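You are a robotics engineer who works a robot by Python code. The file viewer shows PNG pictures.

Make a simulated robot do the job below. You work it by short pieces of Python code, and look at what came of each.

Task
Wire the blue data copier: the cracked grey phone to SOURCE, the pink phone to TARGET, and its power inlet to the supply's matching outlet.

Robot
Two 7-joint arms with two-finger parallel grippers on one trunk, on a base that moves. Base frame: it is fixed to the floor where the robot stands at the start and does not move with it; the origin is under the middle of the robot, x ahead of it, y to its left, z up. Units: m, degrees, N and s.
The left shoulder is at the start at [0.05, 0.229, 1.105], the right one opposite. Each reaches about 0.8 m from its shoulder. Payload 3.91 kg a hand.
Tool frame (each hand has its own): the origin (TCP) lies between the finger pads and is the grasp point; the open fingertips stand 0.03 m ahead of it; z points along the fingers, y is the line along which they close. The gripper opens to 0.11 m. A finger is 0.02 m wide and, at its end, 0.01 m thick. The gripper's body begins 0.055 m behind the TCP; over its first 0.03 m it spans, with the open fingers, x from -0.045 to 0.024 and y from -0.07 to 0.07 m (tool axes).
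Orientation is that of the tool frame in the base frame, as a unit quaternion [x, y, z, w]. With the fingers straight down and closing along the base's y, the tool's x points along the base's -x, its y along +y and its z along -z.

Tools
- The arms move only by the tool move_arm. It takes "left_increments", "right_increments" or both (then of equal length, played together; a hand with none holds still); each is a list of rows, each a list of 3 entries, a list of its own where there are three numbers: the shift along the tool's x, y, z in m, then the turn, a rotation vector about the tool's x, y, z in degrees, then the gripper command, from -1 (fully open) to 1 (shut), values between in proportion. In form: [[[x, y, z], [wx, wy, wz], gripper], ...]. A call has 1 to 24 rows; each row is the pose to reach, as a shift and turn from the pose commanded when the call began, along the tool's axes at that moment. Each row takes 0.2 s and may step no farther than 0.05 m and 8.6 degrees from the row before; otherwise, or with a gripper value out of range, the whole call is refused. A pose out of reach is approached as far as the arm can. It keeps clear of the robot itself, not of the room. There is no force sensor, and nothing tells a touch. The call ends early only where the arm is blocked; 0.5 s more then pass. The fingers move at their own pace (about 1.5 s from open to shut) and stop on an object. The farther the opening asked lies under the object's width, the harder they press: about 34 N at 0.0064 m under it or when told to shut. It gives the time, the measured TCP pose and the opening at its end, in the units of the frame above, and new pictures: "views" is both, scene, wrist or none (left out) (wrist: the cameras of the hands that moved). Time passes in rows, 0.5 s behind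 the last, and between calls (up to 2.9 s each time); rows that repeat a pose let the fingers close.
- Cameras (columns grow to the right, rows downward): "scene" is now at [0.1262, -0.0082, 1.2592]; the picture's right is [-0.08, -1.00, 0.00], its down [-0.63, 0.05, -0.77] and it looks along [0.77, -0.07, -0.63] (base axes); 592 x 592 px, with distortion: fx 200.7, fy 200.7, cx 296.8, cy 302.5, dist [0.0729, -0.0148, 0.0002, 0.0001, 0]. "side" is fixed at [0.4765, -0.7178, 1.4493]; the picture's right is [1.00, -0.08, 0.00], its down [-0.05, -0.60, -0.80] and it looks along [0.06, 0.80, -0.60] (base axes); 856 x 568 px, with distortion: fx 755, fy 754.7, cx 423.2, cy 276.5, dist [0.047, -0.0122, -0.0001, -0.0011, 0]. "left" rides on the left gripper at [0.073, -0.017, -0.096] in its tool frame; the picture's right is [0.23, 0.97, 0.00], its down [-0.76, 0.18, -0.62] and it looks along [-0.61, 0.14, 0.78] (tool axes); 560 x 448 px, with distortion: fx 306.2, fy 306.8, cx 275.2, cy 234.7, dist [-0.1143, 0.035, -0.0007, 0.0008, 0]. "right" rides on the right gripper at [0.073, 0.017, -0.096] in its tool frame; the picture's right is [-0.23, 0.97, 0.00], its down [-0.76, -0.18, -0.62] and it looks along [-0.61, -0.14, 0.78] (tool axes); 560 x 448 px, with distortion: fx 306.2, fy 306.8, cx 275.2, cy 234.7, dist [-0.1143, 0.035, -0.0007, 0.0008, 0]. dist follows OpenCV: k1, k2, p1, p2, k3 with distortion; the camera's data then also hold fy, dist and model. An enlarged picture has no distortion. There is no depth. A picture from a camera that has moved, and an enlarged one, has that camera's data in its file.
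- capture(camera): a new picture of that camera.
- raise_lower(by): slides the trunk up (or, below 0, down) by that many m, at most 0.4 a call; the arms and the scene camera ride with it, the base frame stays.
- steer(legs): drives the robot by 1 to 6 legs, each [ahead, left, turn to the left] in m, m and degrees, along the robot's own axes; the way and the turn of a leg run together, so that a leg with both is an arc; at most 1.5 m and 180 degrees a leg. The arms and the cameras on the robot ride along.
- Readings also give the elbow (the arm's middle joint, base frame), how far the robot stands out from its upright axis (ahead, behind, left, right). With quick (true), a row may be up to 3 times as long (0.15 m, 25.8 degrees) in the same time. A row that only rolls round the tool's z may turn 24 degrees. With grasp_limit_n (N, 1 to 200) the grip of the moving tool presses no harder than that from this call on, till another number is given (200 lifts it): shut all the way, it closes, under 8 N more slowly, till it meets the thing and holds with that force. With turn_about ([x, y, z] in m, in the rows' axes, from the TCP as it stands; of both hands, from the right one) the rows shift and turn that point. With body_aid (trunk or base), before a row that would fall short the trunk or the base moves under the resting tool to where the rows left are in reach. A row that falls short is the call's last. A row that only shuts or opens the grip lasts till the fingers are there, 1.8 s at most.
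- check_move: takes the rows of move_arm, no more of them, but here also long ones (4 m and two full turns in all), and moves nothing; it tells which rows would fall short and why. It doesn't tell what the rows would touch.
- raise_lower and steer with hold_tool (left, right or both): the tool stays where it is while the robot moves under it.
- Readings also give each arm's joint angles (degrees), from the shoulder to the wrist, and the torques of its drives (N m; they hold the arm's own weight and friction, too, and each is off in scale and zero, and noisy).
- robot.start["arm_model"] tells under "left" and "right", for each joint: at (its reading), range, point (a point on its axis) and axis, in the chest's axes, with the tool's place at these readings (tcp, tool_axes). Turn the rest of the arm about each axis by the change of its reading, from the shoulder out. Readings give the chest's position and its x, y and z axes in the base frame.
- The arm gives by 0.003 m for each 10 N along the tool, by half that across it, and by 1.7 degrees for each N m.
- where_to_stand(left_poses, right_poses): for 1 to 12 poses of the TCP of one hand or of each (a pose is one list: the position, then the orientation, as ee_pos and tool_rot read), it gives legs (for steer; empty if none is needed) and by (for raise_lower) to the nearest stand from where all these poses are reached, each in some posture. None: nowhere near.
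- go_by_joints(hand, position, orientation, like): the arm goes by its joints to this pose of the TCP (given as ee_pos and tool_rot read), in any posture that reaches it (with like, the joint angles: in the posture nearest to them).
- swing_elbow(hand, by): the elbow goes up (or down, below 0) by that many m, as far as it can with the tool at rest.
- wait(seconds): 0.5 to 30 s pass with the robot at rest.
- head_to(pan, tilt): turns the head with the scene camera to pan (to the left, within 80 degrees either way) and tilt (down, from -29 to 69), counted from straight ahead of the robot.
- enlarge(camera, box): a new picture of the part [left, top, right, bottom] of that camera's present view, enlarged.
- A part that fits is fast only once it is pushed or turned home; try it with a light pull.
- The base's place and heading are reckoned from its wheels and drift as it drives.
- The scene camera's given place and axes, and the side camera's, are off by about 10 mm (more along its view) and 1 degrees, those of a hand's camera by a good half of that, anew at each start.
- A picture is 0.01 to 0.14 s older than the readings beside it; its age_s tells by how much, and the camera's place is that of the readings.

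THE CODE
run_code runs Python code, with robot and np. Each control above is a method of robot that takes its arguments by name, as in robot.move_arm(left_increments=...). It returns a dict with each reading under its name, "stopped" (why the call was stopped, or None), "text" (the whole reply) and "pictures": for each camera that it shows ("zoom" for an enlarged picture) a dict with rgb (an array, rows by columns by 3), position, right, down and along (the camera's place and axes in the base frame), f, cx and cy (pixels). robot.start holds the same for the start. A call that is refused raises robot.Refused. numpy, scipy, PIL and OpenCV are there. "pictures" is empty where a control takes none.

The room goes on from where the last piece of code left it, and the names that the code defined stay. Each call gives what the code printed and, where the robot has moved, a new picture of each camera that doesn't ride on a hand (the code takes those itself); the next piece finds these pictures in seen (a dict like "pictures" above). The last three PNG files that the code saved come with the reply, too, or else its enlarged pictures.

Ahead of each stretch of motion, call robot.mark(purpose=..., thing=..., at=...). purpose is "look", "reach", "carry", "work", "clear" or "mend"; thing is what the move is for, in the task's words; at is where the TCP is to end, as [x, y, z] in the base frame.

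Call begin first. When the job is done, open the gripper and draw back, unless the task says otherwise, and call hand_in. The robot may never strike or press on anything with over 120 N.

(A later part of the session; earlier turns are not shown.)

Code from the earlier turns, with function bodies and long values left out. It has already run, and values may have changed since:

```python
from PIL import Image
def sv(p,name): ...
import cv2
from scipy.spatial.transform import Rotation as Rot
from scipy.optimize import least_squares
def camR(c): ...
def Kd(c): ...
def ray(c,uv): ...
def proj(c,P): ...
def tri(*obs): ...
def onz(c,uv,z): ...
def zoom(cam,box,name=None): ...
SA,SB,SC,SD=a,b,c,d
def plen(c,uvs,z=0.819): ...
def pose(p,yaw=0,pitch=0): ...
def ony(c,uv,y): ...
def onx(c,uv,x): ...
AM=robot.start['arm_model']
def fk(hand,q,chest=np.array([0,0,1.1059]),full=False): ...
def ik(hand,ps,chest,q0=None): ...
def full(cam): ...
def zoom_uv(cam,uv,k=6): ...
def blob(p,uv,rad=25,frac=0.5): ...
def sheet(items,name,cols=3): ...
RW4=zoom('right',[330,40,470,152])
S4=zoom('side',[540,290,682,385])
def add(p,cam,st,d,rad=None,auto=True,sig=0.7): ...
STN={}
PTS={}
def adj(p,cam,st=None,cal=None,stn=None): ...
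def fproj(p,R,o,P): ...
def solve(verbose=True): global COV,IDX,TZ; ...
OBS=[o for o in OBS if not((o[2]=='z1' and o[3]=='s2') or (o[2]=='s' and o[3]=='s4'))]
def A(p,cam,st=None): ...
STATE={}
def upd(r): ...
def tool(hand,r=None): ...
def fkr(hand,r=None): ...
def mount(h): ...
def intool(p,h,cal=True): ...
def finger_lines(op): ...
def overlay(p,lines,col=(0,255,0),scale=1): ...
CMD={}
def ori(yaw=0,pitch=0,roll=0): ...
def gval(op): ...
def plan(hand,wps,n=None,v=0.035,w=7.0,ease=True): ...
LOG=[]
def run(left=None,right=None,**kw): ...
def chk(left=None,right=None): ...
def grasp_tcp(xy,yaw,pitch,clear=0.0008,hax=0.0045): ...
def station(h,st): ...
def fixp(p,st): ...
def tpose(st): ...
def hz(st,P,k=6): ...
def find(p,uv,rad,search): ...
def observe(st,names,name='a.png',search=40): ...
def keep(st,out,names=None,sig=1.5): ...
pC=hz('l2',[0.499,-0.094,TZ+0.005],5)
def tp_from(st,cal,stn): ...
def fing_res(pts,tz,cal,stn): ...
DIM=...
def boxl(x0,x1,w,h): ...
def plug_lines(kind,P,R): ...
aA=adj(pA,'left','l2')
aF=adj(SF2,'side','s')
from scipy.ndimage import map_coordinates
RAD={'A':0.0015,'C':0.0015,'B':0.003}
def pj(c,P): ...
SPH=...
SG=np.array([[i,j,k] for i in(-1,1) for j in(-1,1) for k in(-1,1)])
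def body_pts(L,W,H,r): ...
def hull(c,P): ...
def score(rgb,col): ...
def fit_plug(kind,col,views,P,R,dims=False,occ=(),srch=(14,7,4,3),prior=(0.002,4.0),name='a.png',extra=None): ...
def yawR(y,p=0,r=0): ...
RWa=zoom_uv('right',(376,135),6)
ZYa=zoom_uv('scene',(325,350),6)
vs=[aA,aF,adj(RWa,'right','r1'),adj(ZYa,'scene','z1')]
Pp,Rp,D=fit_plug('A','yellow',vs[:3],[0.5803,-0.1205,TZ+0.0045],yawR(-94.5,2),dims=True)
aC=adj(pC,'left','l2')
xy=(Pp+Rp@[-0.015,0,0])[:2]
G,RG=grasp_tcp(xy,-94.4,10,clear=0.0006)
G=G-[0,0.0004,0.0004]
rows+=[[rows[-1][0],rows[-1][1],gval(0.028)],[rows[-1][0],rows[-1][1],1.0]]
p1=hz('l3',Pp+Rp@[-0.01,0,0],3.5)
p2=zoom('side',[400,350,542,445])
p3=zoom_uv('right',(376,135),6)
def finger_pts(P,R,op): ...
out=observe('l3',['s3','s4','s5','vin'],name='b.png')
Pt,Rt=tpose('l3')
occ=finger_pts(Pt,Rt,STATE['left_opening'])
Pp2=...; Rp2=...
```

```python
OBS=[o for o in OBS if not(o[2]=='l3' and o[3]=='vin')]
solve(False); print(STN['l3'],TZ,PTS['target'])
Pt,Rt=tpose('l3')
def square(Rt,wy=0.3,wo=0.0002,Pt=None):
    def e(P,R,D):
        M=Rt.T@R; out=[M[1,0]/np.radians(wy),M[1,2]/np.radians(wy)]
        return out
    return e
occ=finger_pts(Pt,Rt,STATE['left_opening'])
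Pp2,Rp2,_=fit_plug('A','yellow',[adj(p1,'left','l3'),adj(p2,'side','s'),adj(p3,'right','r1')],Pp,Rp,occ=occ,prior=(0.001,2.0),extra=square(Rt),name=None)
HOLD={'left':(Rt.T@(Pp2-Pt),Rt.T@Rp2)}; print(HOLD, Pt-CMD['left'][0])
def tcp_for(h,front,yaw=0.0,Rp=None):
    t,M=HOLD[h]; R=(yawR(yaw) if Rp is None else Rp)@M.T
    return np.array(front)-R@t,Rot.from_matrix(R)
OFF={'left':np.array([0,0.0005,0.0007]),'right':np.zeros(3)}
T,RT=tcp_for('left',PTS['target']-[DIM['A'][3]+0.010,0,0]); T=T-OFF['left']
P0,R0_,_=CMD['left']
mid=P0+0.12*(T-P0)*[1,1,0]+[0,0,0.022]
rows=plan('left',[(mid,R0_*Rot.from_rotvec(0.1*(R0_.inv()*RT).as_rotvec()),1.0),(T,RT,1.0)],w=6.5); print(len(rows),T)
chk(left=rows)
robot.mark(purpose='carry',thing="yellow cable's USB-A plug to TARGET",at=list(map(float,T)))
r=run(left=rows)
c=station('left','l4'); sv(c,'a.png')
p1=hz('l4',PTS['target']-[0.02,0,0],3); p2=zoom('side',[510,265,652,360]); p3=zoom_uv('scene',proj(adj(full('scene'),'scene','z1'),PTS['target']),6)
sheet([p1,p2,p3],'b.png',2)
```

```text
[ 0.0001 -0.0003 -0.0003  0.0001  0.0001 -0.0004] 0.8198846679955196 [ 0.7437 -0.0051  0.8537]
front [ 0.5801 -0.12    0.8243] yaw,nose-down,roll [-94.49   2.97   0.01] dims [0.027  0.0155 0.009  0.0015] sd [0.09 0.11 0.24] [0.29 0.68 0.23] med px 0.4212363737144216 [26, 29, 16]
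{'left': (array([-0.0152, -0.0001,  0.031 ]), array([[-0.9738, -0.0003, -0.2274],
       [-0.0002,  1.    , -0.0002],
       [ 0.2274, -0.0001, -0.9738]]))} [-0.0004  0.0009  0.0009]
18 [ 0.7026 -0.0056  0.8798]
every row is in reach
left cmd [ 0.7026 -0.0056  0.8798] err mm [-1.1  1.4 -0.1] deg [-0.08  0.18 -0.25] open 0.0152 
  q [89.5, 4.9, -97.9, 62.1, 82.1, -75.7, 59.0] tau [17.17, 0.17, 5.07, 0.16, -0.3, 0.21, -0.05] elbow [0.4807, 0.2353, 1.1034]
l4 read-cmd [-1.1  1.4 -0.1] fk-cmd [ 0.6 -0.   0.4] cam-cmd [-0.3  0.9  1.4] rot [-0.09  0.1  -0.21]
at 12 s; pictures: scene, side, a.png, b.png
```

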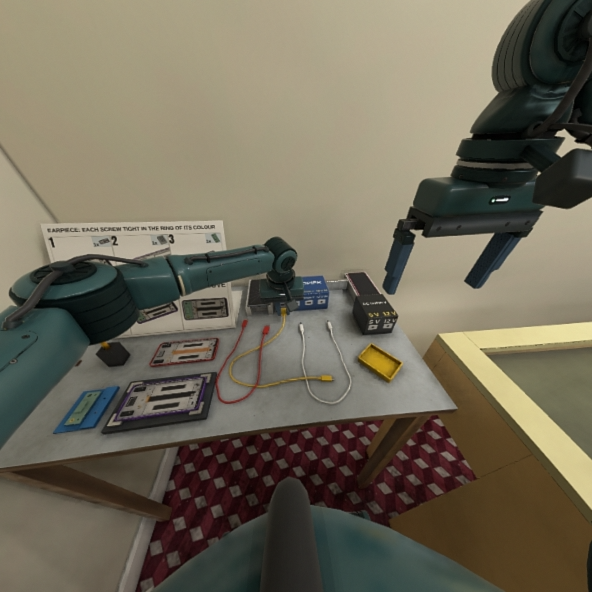

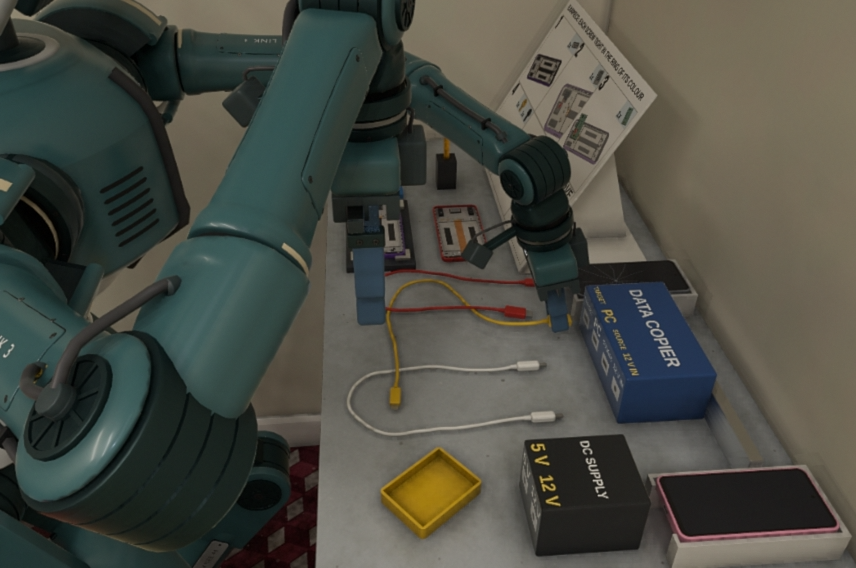

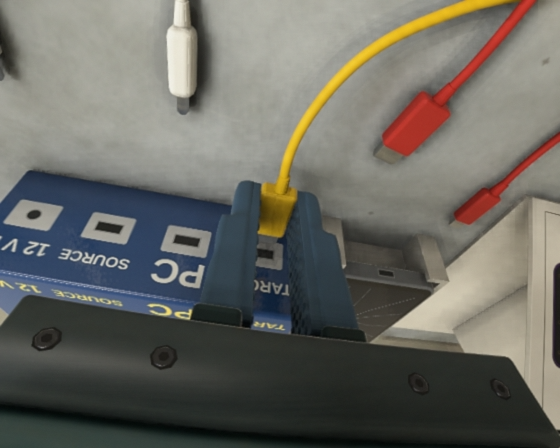

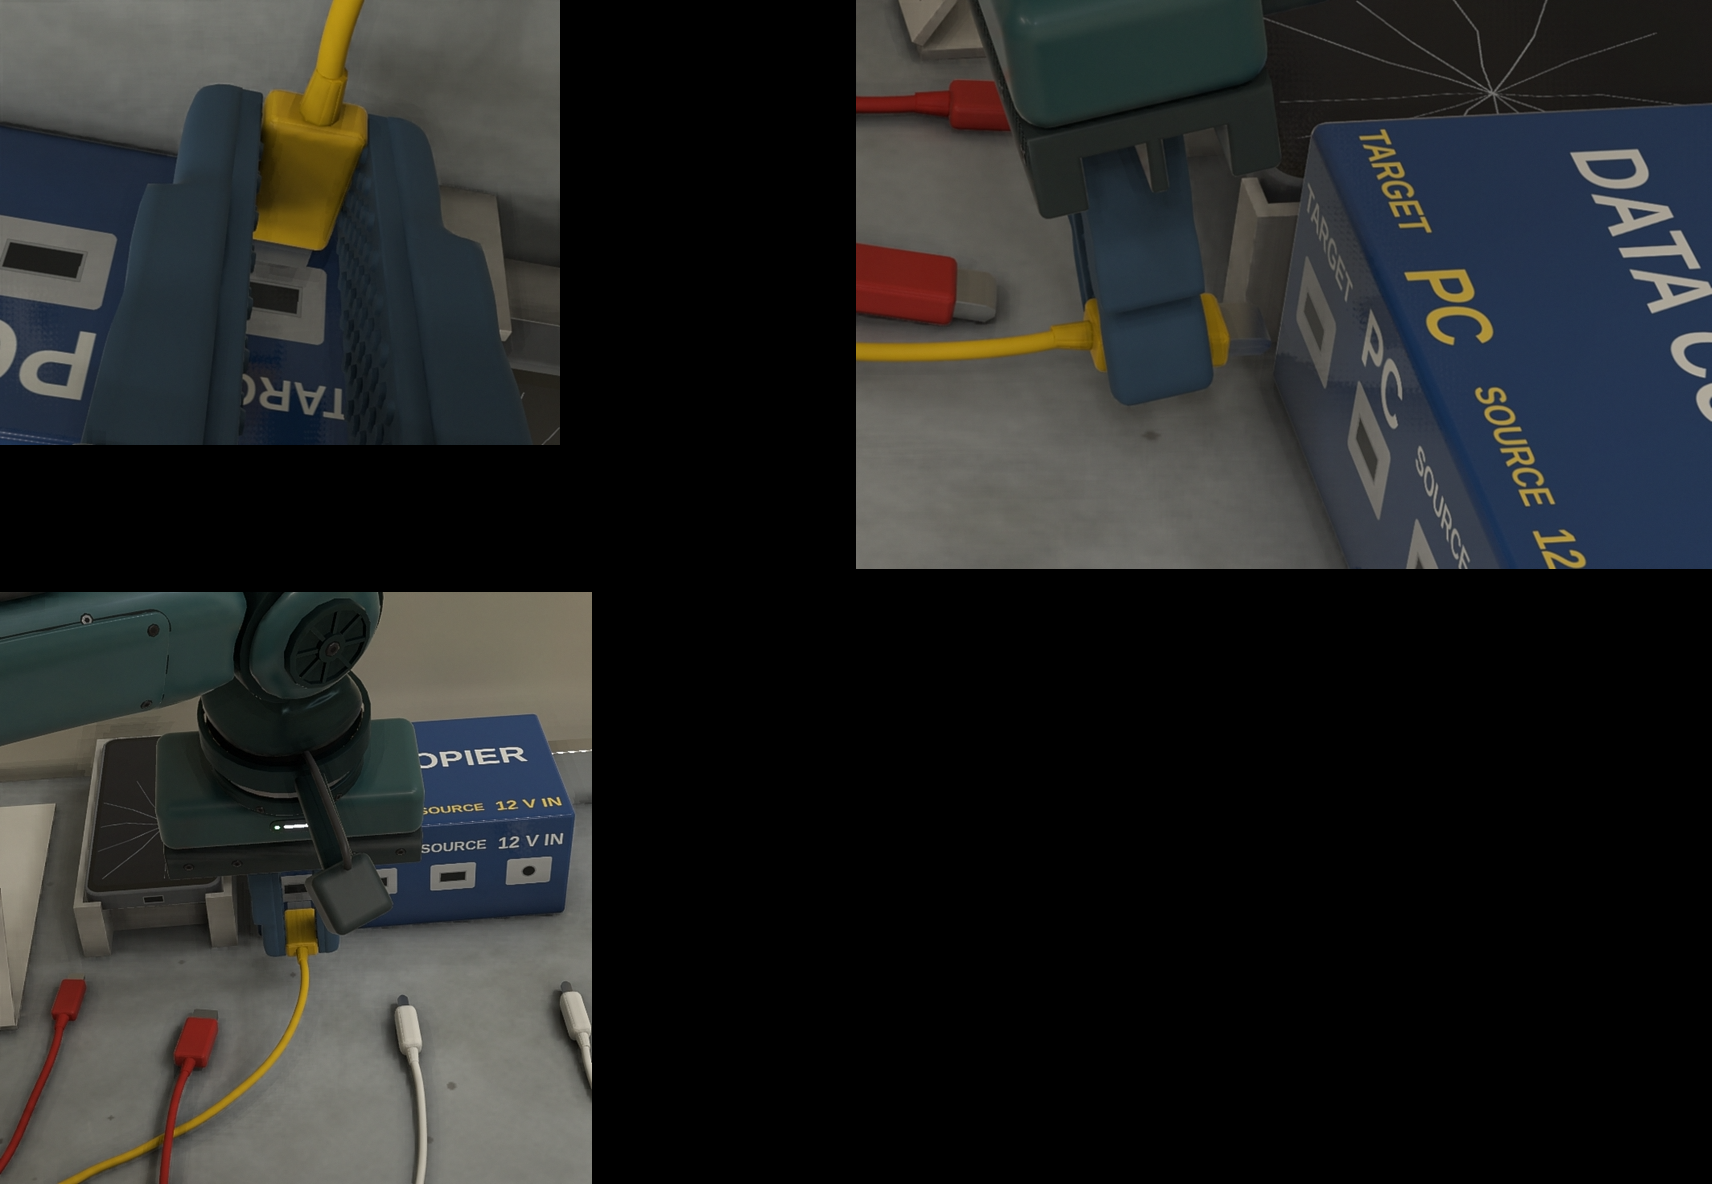

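```python
out=observe('l4',['pc','source','vin','grey','s2','s6'],name='a.png')
cs=adj(p3,'scene','z2'); m={}
for n,rad in(('source',16),('vin',12),('s3',9),('s6',9),('s1',7),('s2',7),('grey',6)):
    uv=proj(cs,PTS[n]); u,cnt=find(p3,uv,rad,5); m[n]=(p3,u); print(n,uv-u,cnt)
sheet([(p3,{k:v[1] for k,v in m.items()})],'b.png',1)
print(STATE['chest position'],STATE['chest axes'])
```

```text
pc pred-found px [ -1.9 -11.6] mm [-0.19 -1.12] 7482
source pred-found px [ -0.7 -11.9] mm [-0.08 -1.31] 7180
vin pred-found px [  3.7 -13.2] mm [ 0.48 -1.71] 2640
grey pred-found px [ 5.4 -7.3] mm [ 0.59 -0.81] 2023
s2 pred-found px [-2.4 -8.3] mm [-0.27 -0.94] 490
s6 pred-found px [ -3.8 -17.2] mm [-0.42 -1.92] 971
source [-0.0756 -0.097 ] 211
vin [-0.0294 -0.0416] 95
s3 [-0.334   0.0239] 57
s6 [-0.5044 -0.084 ] 19
s1 [0.3095 0.0142] 28
s2 [-0.1757  0.0792] 22
grey [ 2.748  -0.2411] 47
[0.1209, -0.0016, 1.1072] [[1.0, -0.0005, 0.0003], [0.0005, 1.0, -0.0001], [-0.0003, 0.0001, 1.0]]
at 12 s; pictures: a.png, b.png
```

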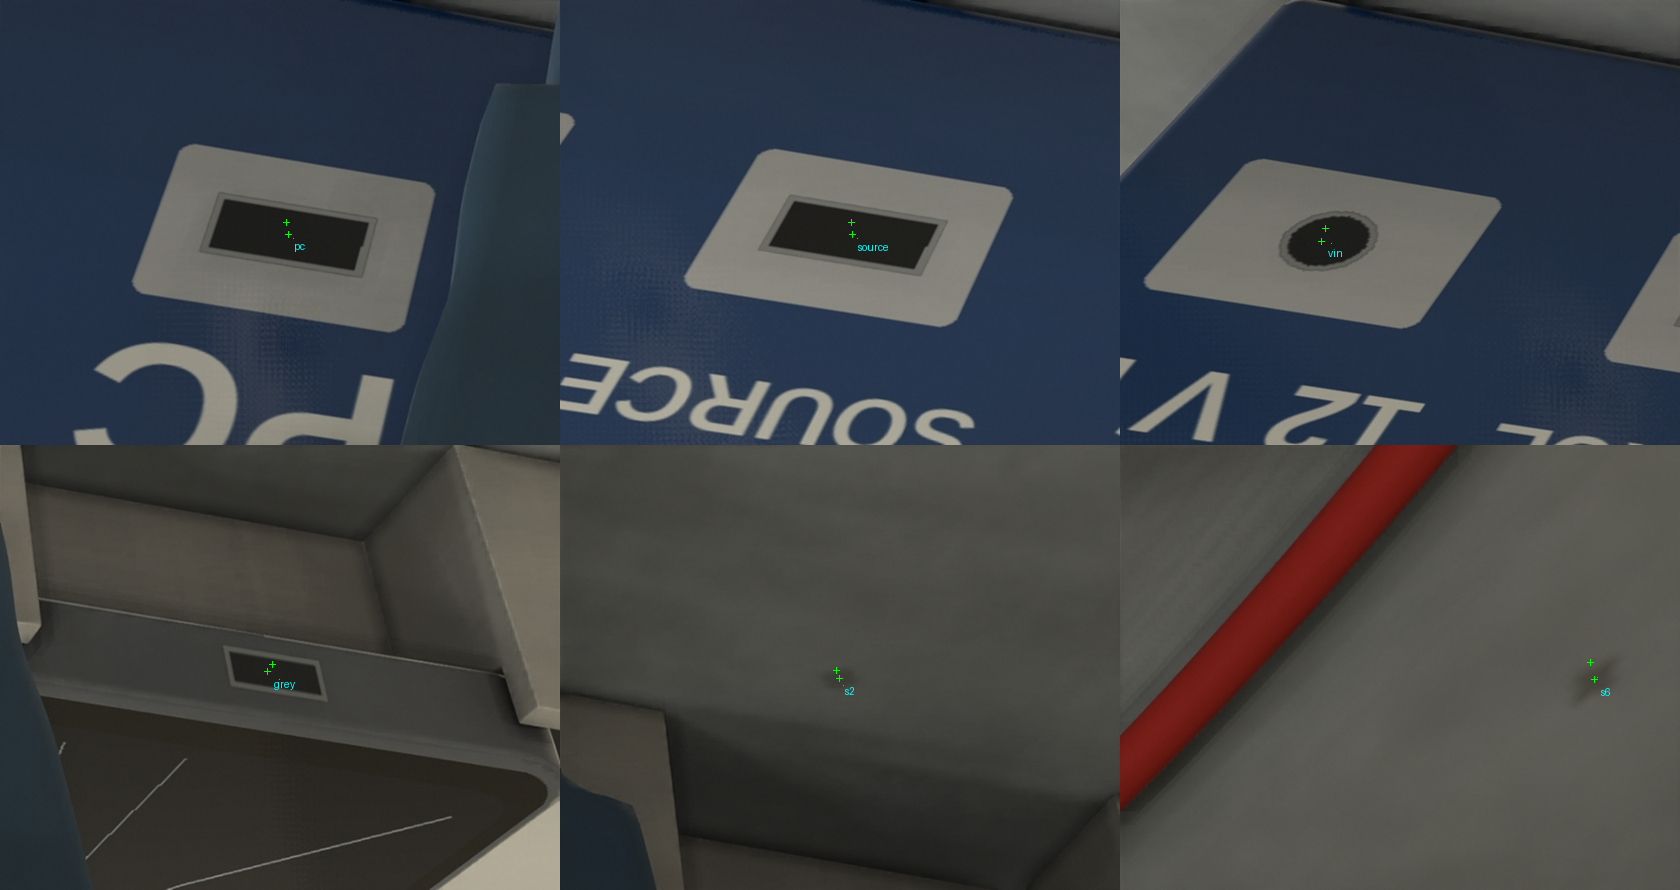

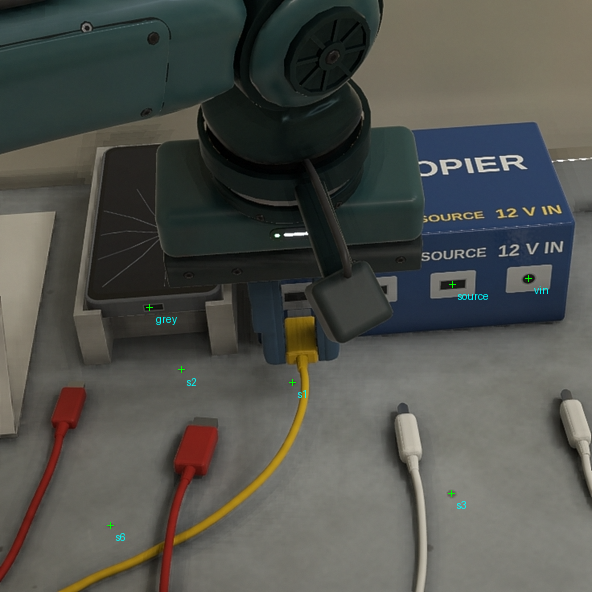

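```python
_find=find
def find(p,uv,rad,search):
    u,c=_find(p,uv,rad,search)
    for i in range(3): u,c=blob(p,u,rad=int(rad*1.25),frac=0.4 if rad>12 else 0.5)
    return u,c
for n in('vin','grey','pc','source'):
    p,u=out[n]; u2,cnt=find(p,u,50 if n in('vin','grey') else 90,5); print(n,u,u2,cnt); out[n]=(p,u2)
keep('l4',out,['pc','source','vin','s2']); keep('l4',out,['s6'],sig=3)
OBS.append((out['grey'][0],'left','l4','grey',np.array([275.3,228.5]),1.5))
for n in('source','vin','s3','s6','s1','s2'): OBS.append((p3,'scene','z2',n,m[n][1],0.7))
solve()
Pt,Rt=tpose('l4'); print(Pt-CMD['left'][0])
occ=finger_pts(Pt,Rt,STATE['left_opening'])
t,M=HOLD['left']
vs=[adj(p1,'left','l4'),adj(p2,'side','s'),adj(p3,'scene','z2')]
Pq,Rq,_=fit_plug('A','yellow',vs,Pt+Rt@t,Rt@M,occ=occ,prior=(0.001,2.0),extra=square(Rt))
print('pred',Pt+Rt@t,'tip-port',(Pq+Rq@[DIM['A'][3],0,0]-PTS['target'])*1000)
```

```text
vin [201.6932 241.4553] [208.1309 240.6226] 3124
grey [267.4998 226.5714] [274.6796 227.9894] 2369
pc [288.4818 234.406 ] [288.4629 234.3918] 7336
source [292.1657 234.7968] [293.1818 234.7148] 7112
cost 23.61704322806196 n 67 TZ 0.8201756835190781 0.0004918634039354704
scene [-4.2716 -6.644   6.7493] [-0.2157  0.2025  1.2285] +- [1.7 1.7 0.8]
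side [-1.6257 -1.6206 -0.134 ] [0.6407 0.5196 0.0259] +- [2.  1.5 1.8]
left [ 1.284  -4.6244  1.9709] [ 0.4512 -0.4429  0.5005] +- [0.3 0.3 0.3]
right [-4.1135  1.8691 -0.8696] [-1.4044  0.1394 -0.1697] +- [0.5 0.5 0.5]
grey [0.7443 0.0701 0.8538] [0.6 0.5 0.5]
pc [ 0.7438 -0.0459  0.8541] [0.5 0.4 0.5]
s1 [0.7144 0.0005 0.8201] [0.5 0.4 0.5]
s2 [0.7309 0.0589 0.8201] [0.5 0.5 0.5]
s3 [ 0.6298 -0.071   0.8203] [0.4 0.3 0.5]
s4 [ 0.5029 -0.159   0.8201] [0.4 0.4 0.5]
s5 [ 0.594  -0.1836  0.8203] [0.4 0.4 0.5]
s6 [0.6289 0.0891 0.8201] [0.5 0.5 0.5]
source [ 0.7439 -0.0878  0.8541] [0.5 0.4 0.5]
sup12 [ 0.6187 -0.287   0.854 ] [0.6 0.5 0.5]
sup5 [ 0.6187 -0.2452  0.854 ] [0.5 0.5 0.5]
target [ 0.7439 -0.005   0.8541] [0.5 0.5 0.5]
vin [ 0.7439 -0.1287  0.8542] [0.5 0.5 0.5]
[-0.0006  0.0005  0.0001]
front [ 0.7237 -0.0052  0.8535] yaw,nose-down,roll [-0.18  0.26 -0.12] dims [0.027  0.0155 0.009  0.0015] sd [0.23 0.17 0.3 ] [0.29 0.85 0.28] med px 0.2183752614230059 [20, 13, 3]
pred [ 0.7238 -0.0053  0.853 ] tip-port [-10.8676  -0.2764  -0.5656]
at 12 s; pictures: a.png
```

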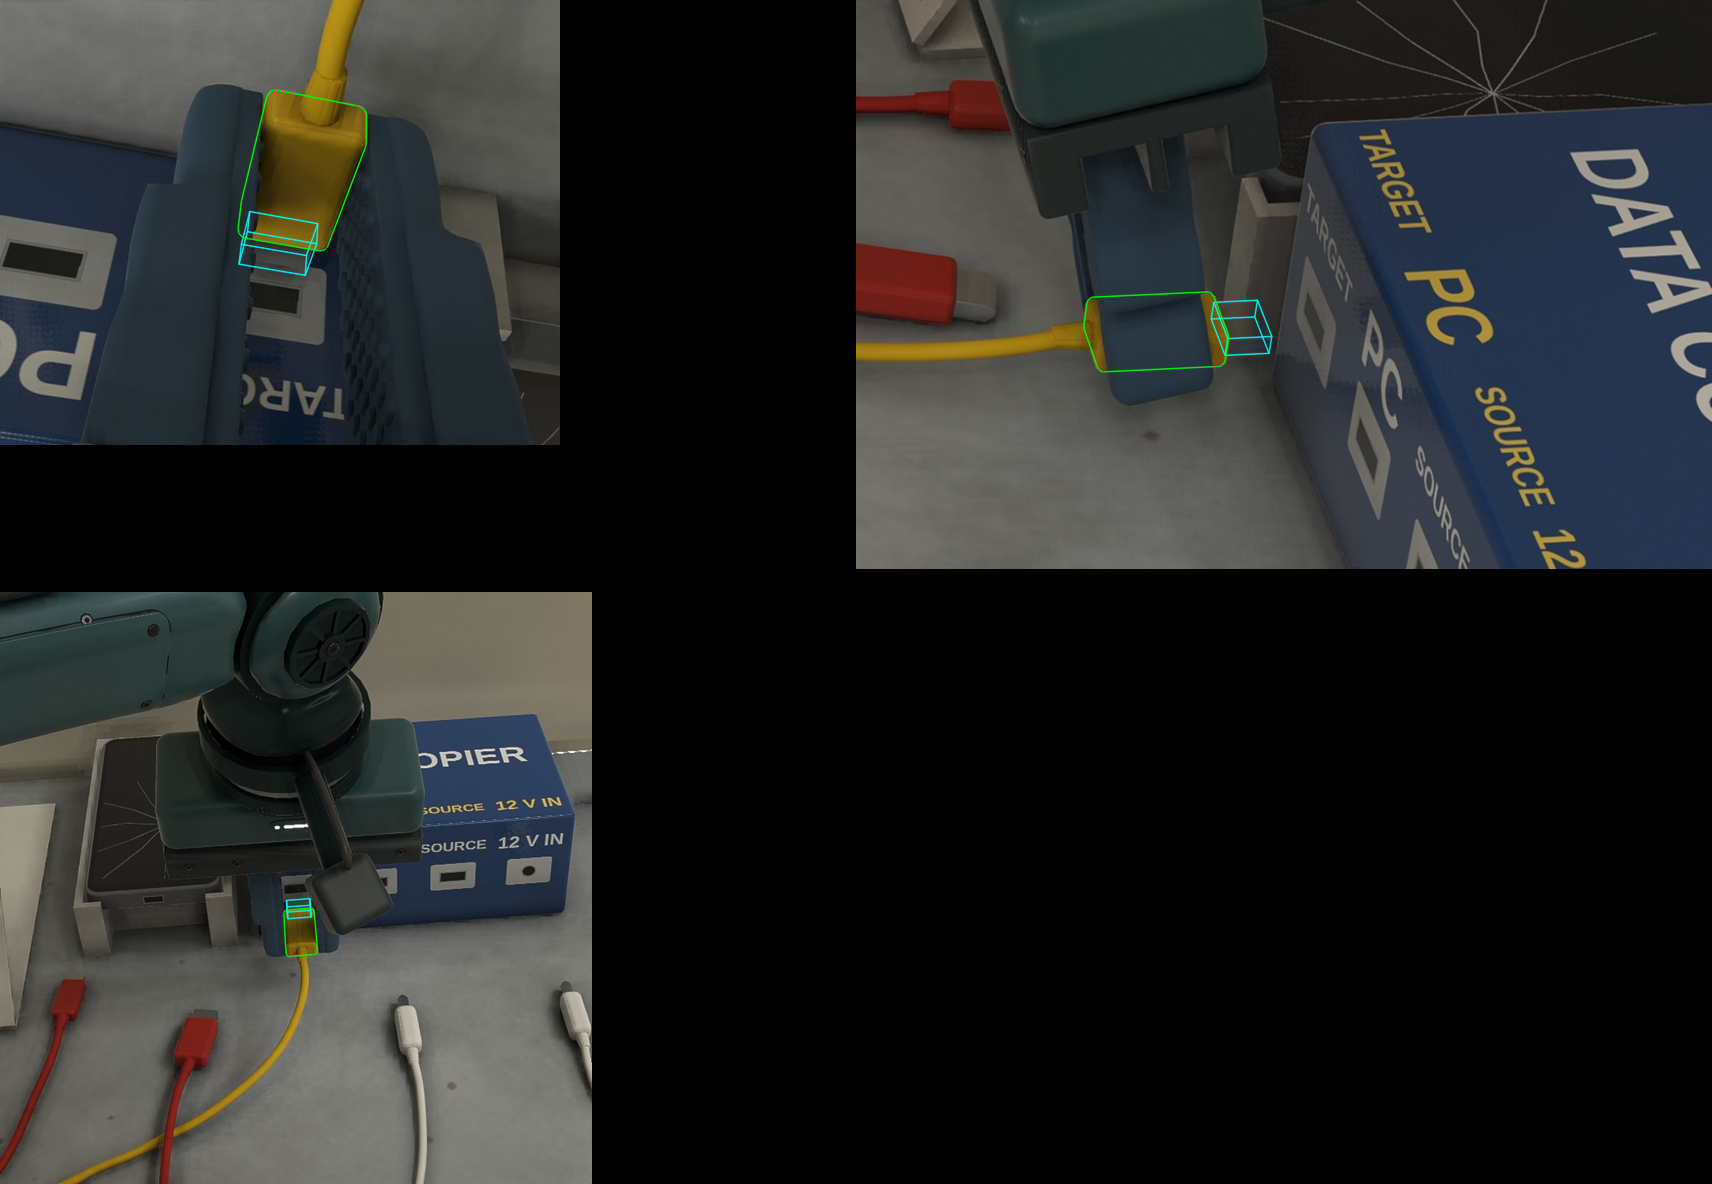

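```python
HOLD['left']=(Rt.T@(Pq-Pt),Rt.T@Rq)
P0,R0_,_=CMD['left']
a=P0+[0.008,0.0003,0.0007]; b=P0+[0.0215,0.0003,0.0007]
rows=plan('left',[(a,R0_,1.0),(b,R0_,1.0)],n=7)
robot.mark(purpose='work',thing="push the yellow USB-A plug into TARGET",at=list(map(float,b)))
r=run(left=rows)
c=station('left','l5')
p1=hz('l5',PTS['target']-[0.01,0,0],3); p2=zoom('side',[510,265,652,360])
sheet([p1,p2],'b.png',2)
```

```text
left cmd [ 0.7241 -0.0053  0.8805] err mm [-4.1 -0.1 -1.2] deg [ 0.02  0.74 -0.13] open 0.0151 
  q [88.8, 1.7, -96.9, 53.7, 83.1, -76.3, 53.5] tau [19.74, 0.6, 5.08, -1.73, -1.6, 1.96, -0.05] elbow [0.4799, 0.2172, 1.0977]
l5 read-cmd [-4.1 -0.1 -1.2] fk-cmd [-2.7 -0.2  0.6] cam-cmd [-2.7  0.1  0.4] rot [ 0.1   0.77 -0.17]
at 14 s; pictures: scene, side, b.png
```

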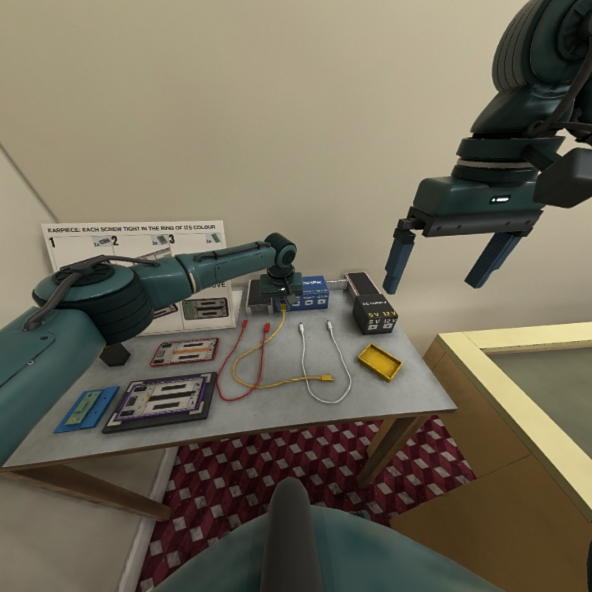

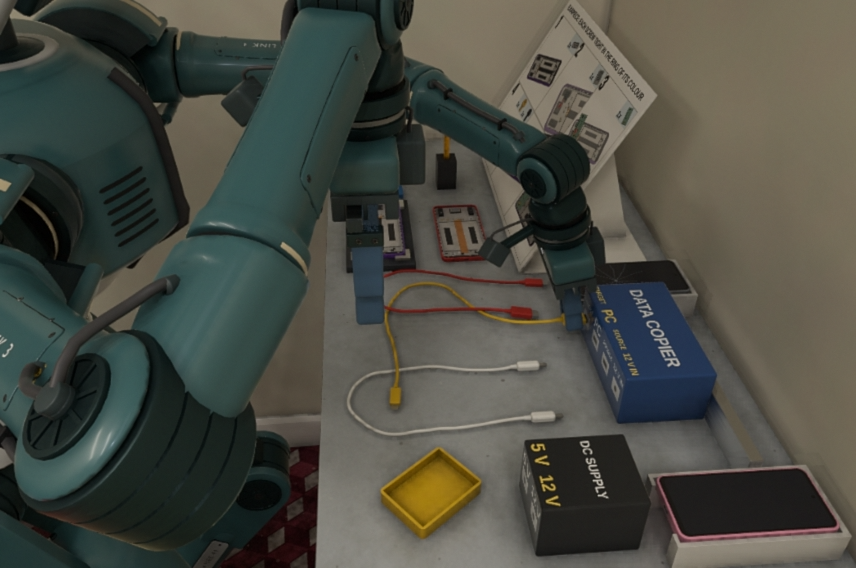

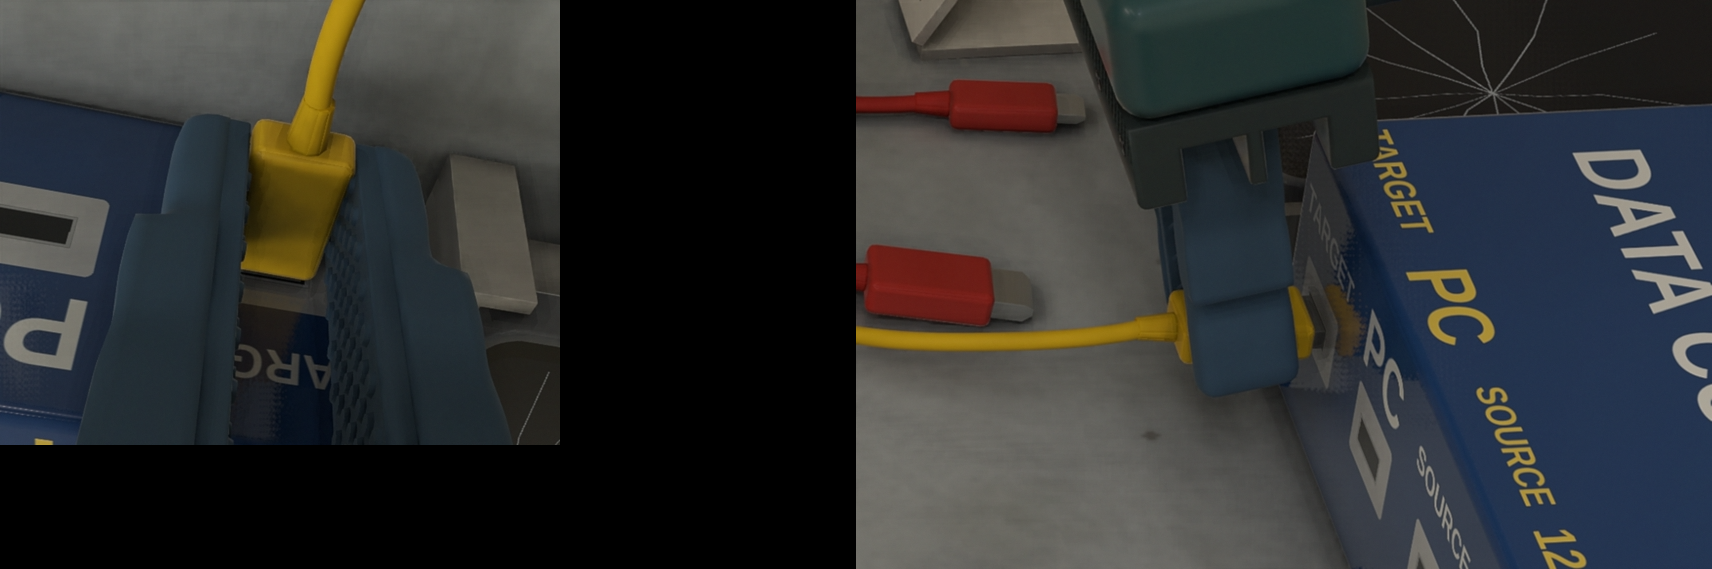

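```python
def jac(h,q,pt):
    m=AM[h]; R=np.eye(3); t=np.zeros(3); J=[]
    ax=[];ps=[]
    for i in range(7):
        p=np.array(m['point'][i]); a=np.array(m['axis'][i]); a=a/np.linalg.norm(a)
        ps.append(R@p+t); ax.append(R@a)
        Ri=Rot.from_rotvec(a*np.radians(q[i]-m['at'][i])).as_matrix(); t=t+R@(p-Ri@p); R=R@Ri
    P=R@np.array(m['tcp'])+t; Rt=R@np.array(m['tool_axes']).T; X=P+Rt@np.array(pt)
    return np.array([np.cross(a,X-p) for a,p in zip(ax,ps)])
def force(h,ref,pt=(-0.015,0,0.03)):
    d=np.array(STATE[h+'_joint torques'])-np.array(ref[h+'_joint torques']); W=1/np.array([0.7,0.4,0.4,0.3,0.08,0.08,0.05])
    F=np.linalg.lstsq(jac(h,STATE[h+'_joint angles'],pt)*W[:,None],d*W,rcond=None)[0]; return np.round(F,1)
FREE=LOG[-2]; print('F',force('left',FREE))
P0,R0_,_=CMD['left']
r=run(left=plan('left',[(P0+[0.004,0,0.0003],R0_,1.0)],n=3)); print('F',force('left',FREE))
c=station('left','l6')
p1=hz('l6',PTS['target']-[0.01,0,0],3); p2=zoom('side',[510,265,652,360])
sheet([p1,p2],'b.png',2)
```

```text
F [10.3 -2.8 -1.2]
left cmd [ 0.7281 -0.0053  0.8808] err mm [-5.9 -0.3 -0.3] deg [ 0.26  0.97 -0.21] open 0.0151 
  q [88.6, 1.0, -96.7, 52.0, 83.3, -76.4, 52.5] tau [20.43, 0.29, 5.74, -2.86, -1.89, 2.46, -0.15] elbow [0.4812, 0.2138, 1.0972]
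F [12.9 -3.7 -0.6]
l6 read-cmd [-5.9 -0.3 -0.3] fk-cmd [-5.   0.6 -1.8] cam-cmd [-5.  -0.5 -0. ] rot [ 0.17  0.92 -0.16]
at 14 s; pictures: scene, side, b.png
```

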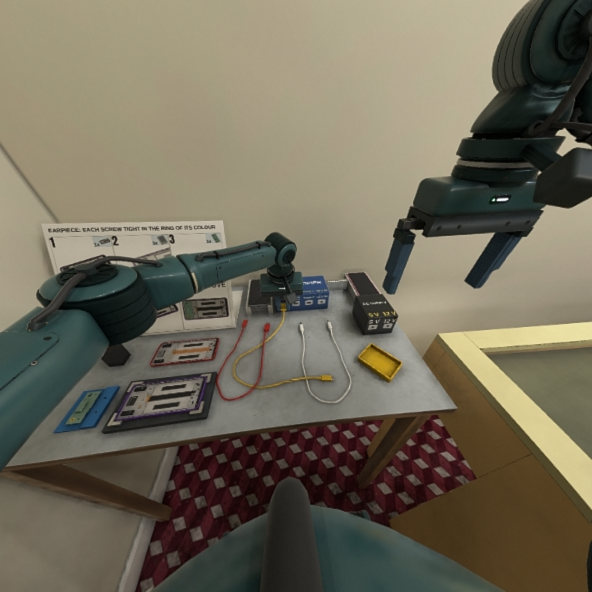

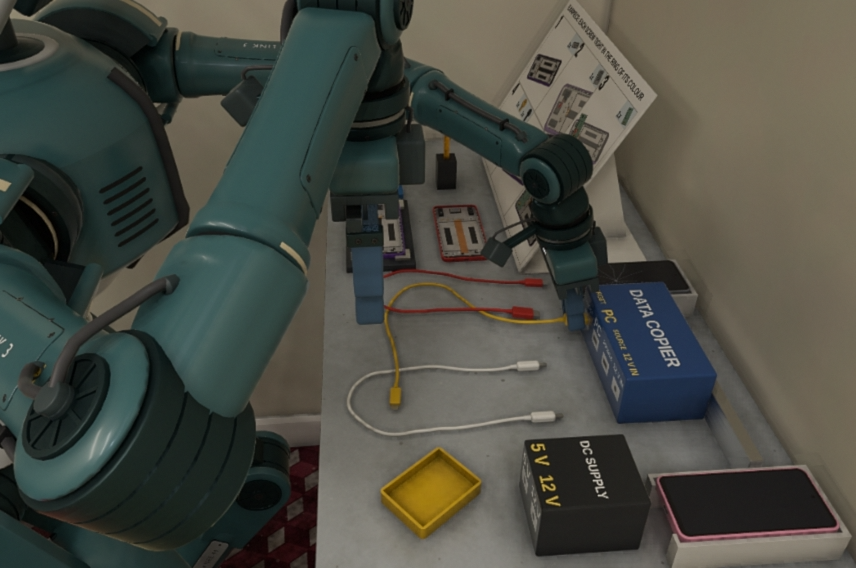

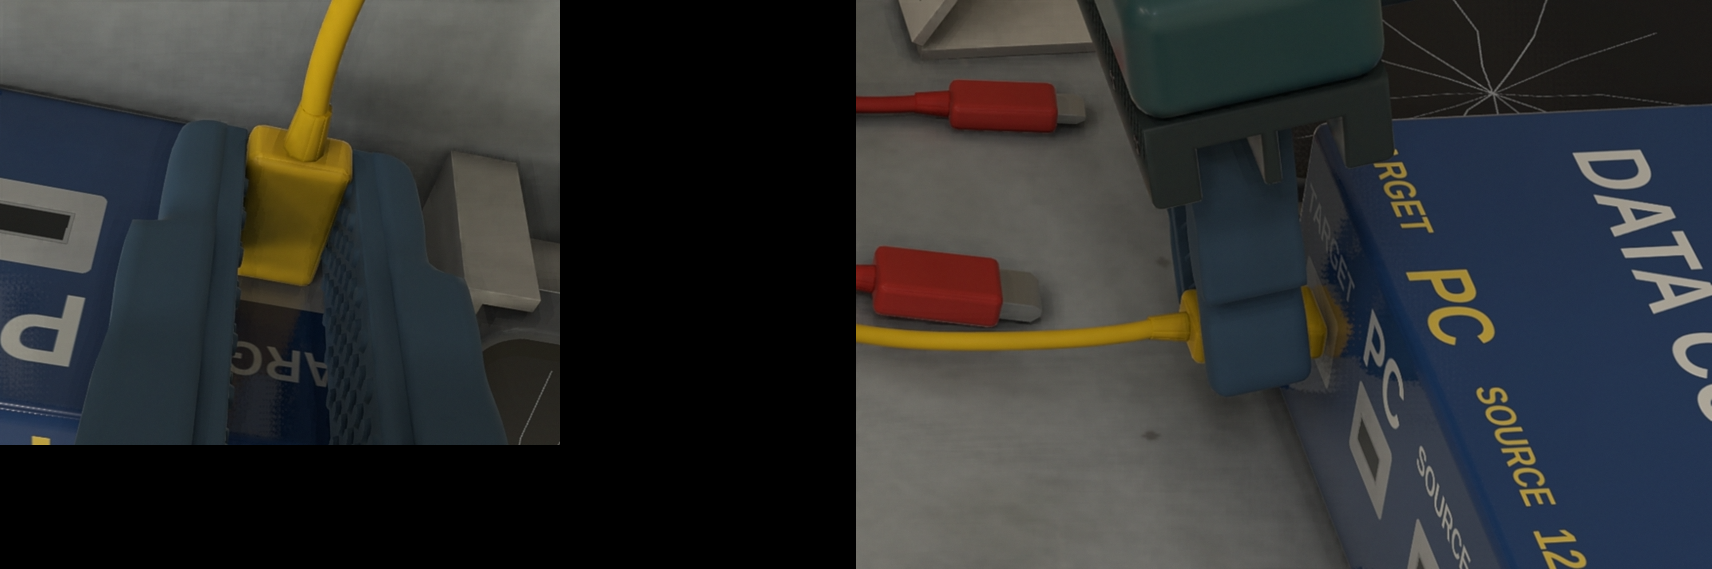

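```python
def shift(pa,pb,box):
    l,t,r_,b=box; a=pa['rgb'][t:b,l:r_].astype(np.float32).mean(2); bb=pb['rgb'][t:b,l:r_].astype(np.float32).mean(2)
    w=np.eye(2,3,dtype=np.float32); cc,w=cv2.findTransformECC(a,bb,w,cv2.MOTION_TRANSLATION,(3,200,1e-6),None,3); return w[:,2],cc
ps=zoom('side',[540,290,682,385])
print('copier shift px',shift(S4,ps,(430,230,620,520)),'px/mm',ps['f']/1000/np.linalg.norm(PTS['target']-ps['position']))
Pt,Rt=tpose('l6'); t,M=HOLD['left']
Pq,Rq,_=fit_plug('A','yellow',[adj(p2,'side','s')],np.array([0.7438,-0.005,0.8541]),np.eye(3),occ=[],prior=(0.0005,0.5),srch=(6,4,3),name=None)
print(Pt+Rt@t)
im=p2['rgb'][250:400,380:530]; Image.fromarray(cv2.resize(im,None,fx=5,fy=5,interpolation=cv2.INTER_CUBIC)).save('a.png')
aa=adj(p2,'side','s')
q=overlay(aa,[(PTS['target']+np.array(a),PTS['target']+np.array(b)) for a,b in boxl(-0.027,0,0.0155,0.009)])
Image.fromarray(cv2.resize(q['rgb'][250:400,310:530],None,fx=4,fy=4,interpolation=cv2.INTER_CUBIC)).save('b.png')
```

```text
copier shift px (array([0.6629, 0.0788], dtype=float32), 0.9938216797990141) px/mm 4.681282508408478
front [ 0.7439 -0.0049  0.8542] yaw,nose-down,roll [ 0.01  0.12 -0.13] dims [0.027  0.0155 0.009  0.0015] sd [0.21 0.4  0.35] [0.54 0.46 0.46] med px 0.4994525002514365 [25]
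[ 0.7441 -0.0053  0.8535]
at 14 s; pictures: a.png, b.png
```

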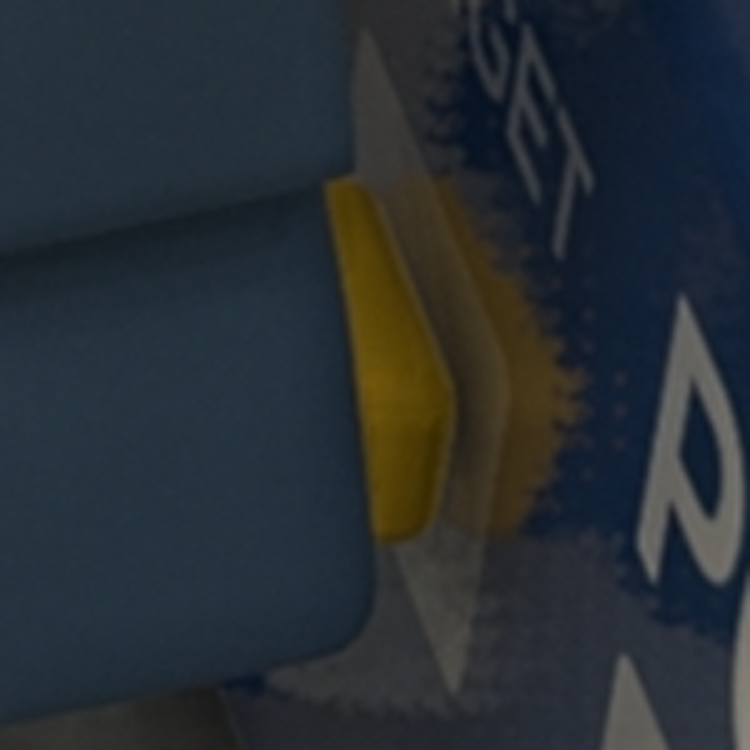

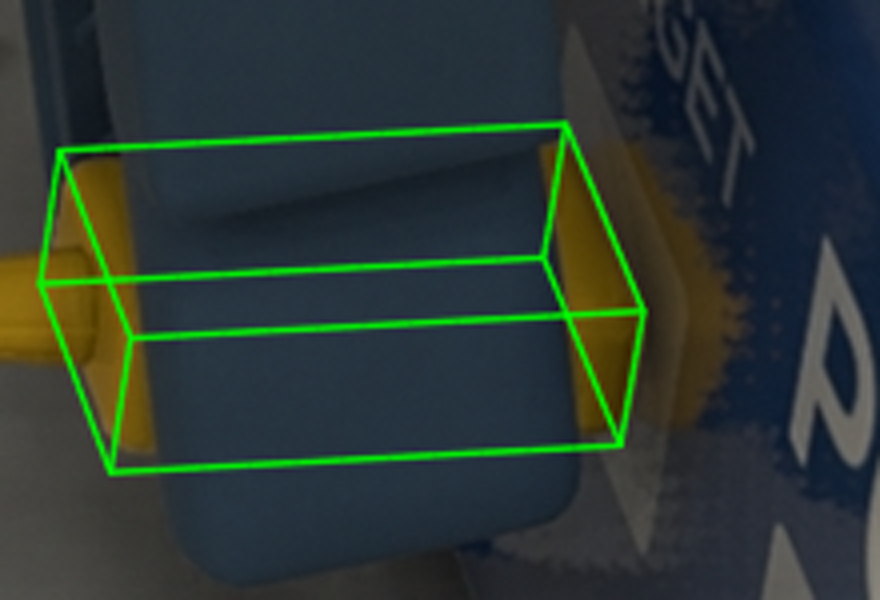

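```python
P0,R0_,_=CMD['left']; pb=p2
robot.mark(purpose='work',thing="light pull on the yellow plug in TARGET",at=list(map(float,P0-[0.0075,0,0])))
r=run(left=plan('left',[(P0+[-0.0075,0,-0.0003],R0_,1.0)],n=3)); print('F',force('left',FREE))
p2=zoom('side',[510,265,652,360])
print('plug shift',shift(pb,p2,(285,305,335,350)),'copier',shift(pb,p2,(600,250,800,520)))
sheet([pb,p2],'b.png',2)
```

```text
left cmd [ 0.7206 -0.0053  0.8805] err mm [ 1.1 -0.1 -0.4] deg [-0.08  0.05 -0.25] open 0.0151 
  q [88.7, 2.2, -96.8, 54.6, 82.4, -75.7, 54.1] tau [17.43, 0.04, 4.71, 0.65, -0.12, -0.02, 0.0] elbow [0.4805, 0.2201, 1.099]
F [-1.5  0.4  0.4]
plug shift (array([-0.0646,  1.9552], dtype=float32), 0.9860860628920698) copier (array([0.0095, 0.0225], dtype=float32), 0.9996013484052997)
at 15 s; pictures: scene, side, b.png
```

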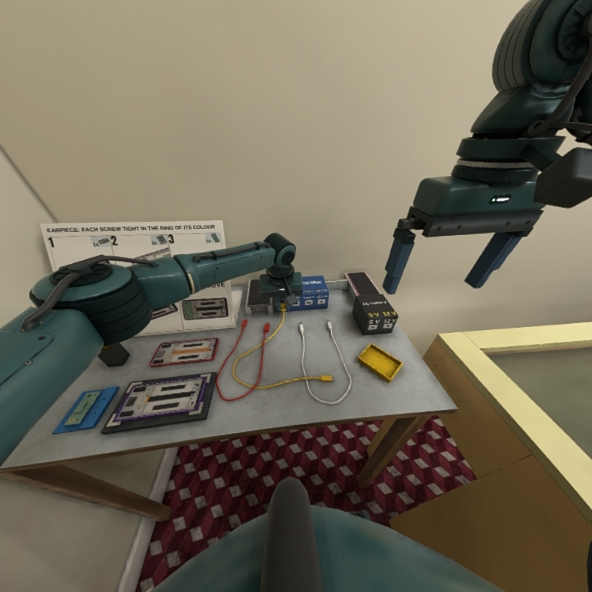

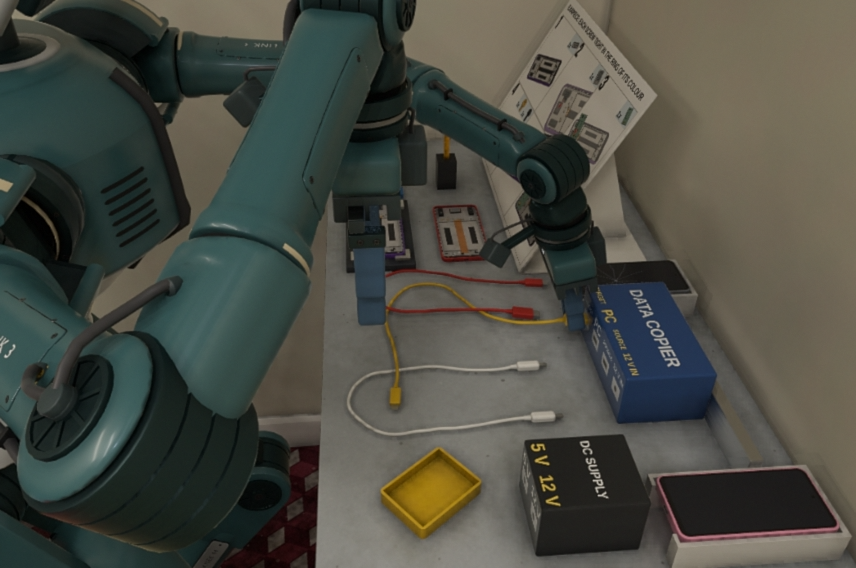

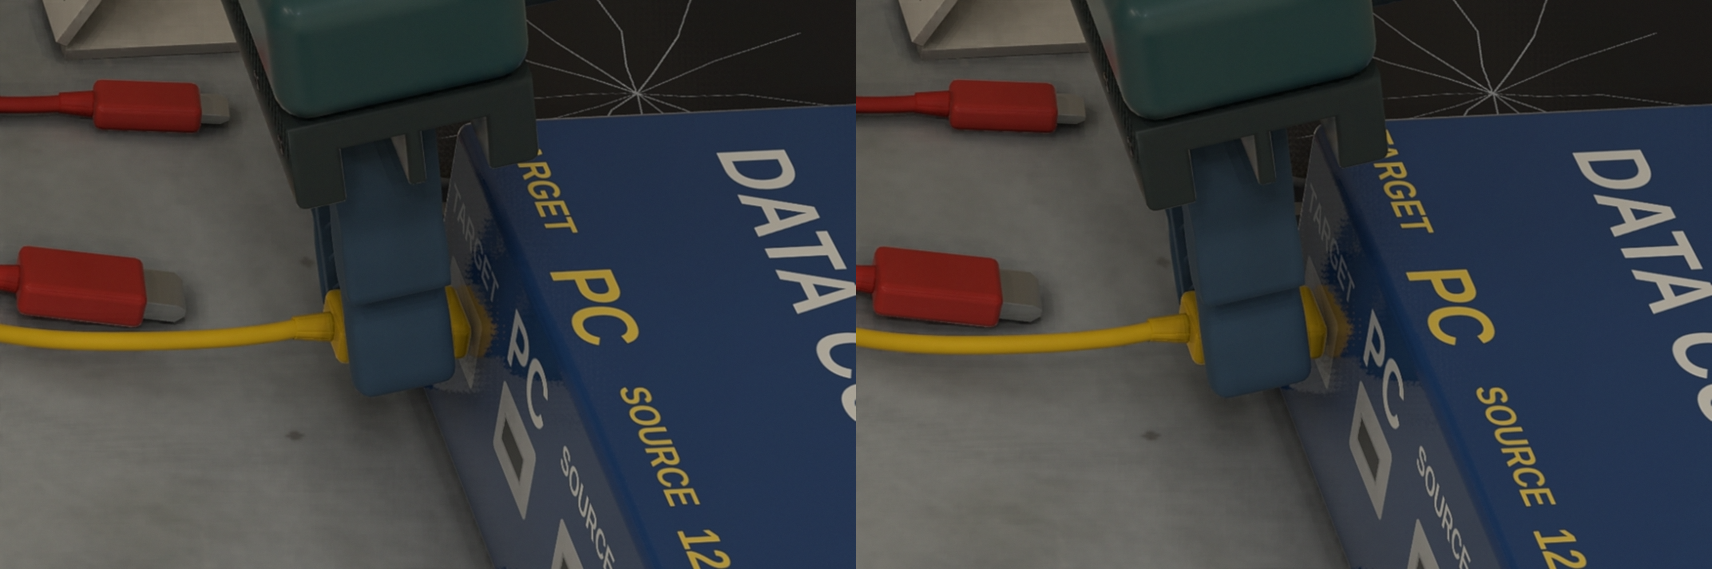

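```python
P0,R0_,_=CMD['left']
robot.mark(purpose='work',thing="press the yellow plug home in TARGET",at=list(map(float,P0+[0.0105,0,0])))
r=run(left=plan('left',[(P0+[0.0105,0,0.0003],R0_,1.0)],n=3)); print('F',force('left',FREE))
p3=zoom('side',[510,265,652,360])
print('plug shift',shift(pb,p3,(285,305,335,350)),'copier',shift(pb,p3,(600,250,800,520)))
robot.mark(purpose='work',thing="light pull on the yellow plug in TARGET",at=list(map(float,P0-[0.0012,0,0])))
r=run(left=plan('left',[(P0+[-0.0012,0,0],R0_,1.0)],n=3)); print('F',force('left',FREE))
p4=zoom('side',[510,265,652,360])
print('plug shift',shift(pb,p4,(285,305,335,350)),'copier',shift(pb,p4,(600,250,800,520)))
sheet([p3,p4],'b.png',2)
```

```text
left cmd [ 0.7311 -0.0053  0.8808] err mm [-8.7 -0.4 -0.2] deg [ 0.25  1.44 -0.1 ] open 0.0151 
  q [88.4, 0.5, -96.4, 50.9, 83.4, -76.9, 51.8] tau [21.06, 1.07, 5.55, -3.88, -2.62, 3.34, -0.15] elbow [0.481, 0.212, 1.0976]
F [18.6 -4.6 -2.2]
plug shift (array([ 0.6445, -0.355 ], dtype=float32), 0.9368604208475727) copier (array([0.179 , 0.0714], dtype=float32), 0.9982387274839305)
left cmd [ 0.7194 -0.0053  0.8805] err mm [ 1.1 -0.  -1. ] deg [ 0.01 -0.52 -0.01] open 0.0151 
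  q [88.7, 2.4, -96.7, 55.7, 81.4, -75.6, 55.2] tau [16.73, -1.13, 4.93, 0.92, 0.48, -0.34, -0.01] elbow [0.4817, 0.2214, 1.0976]
F [-4.7  0.1  0.6]
plug shift (array([-1.6411,  4.5526], dtype=float32), 0.9822663673108647) copier (array([0.1875, 0.7404], dtype=float32), 0.9876496953611296)
at 17 s; pictures: scene, side, b.png
```

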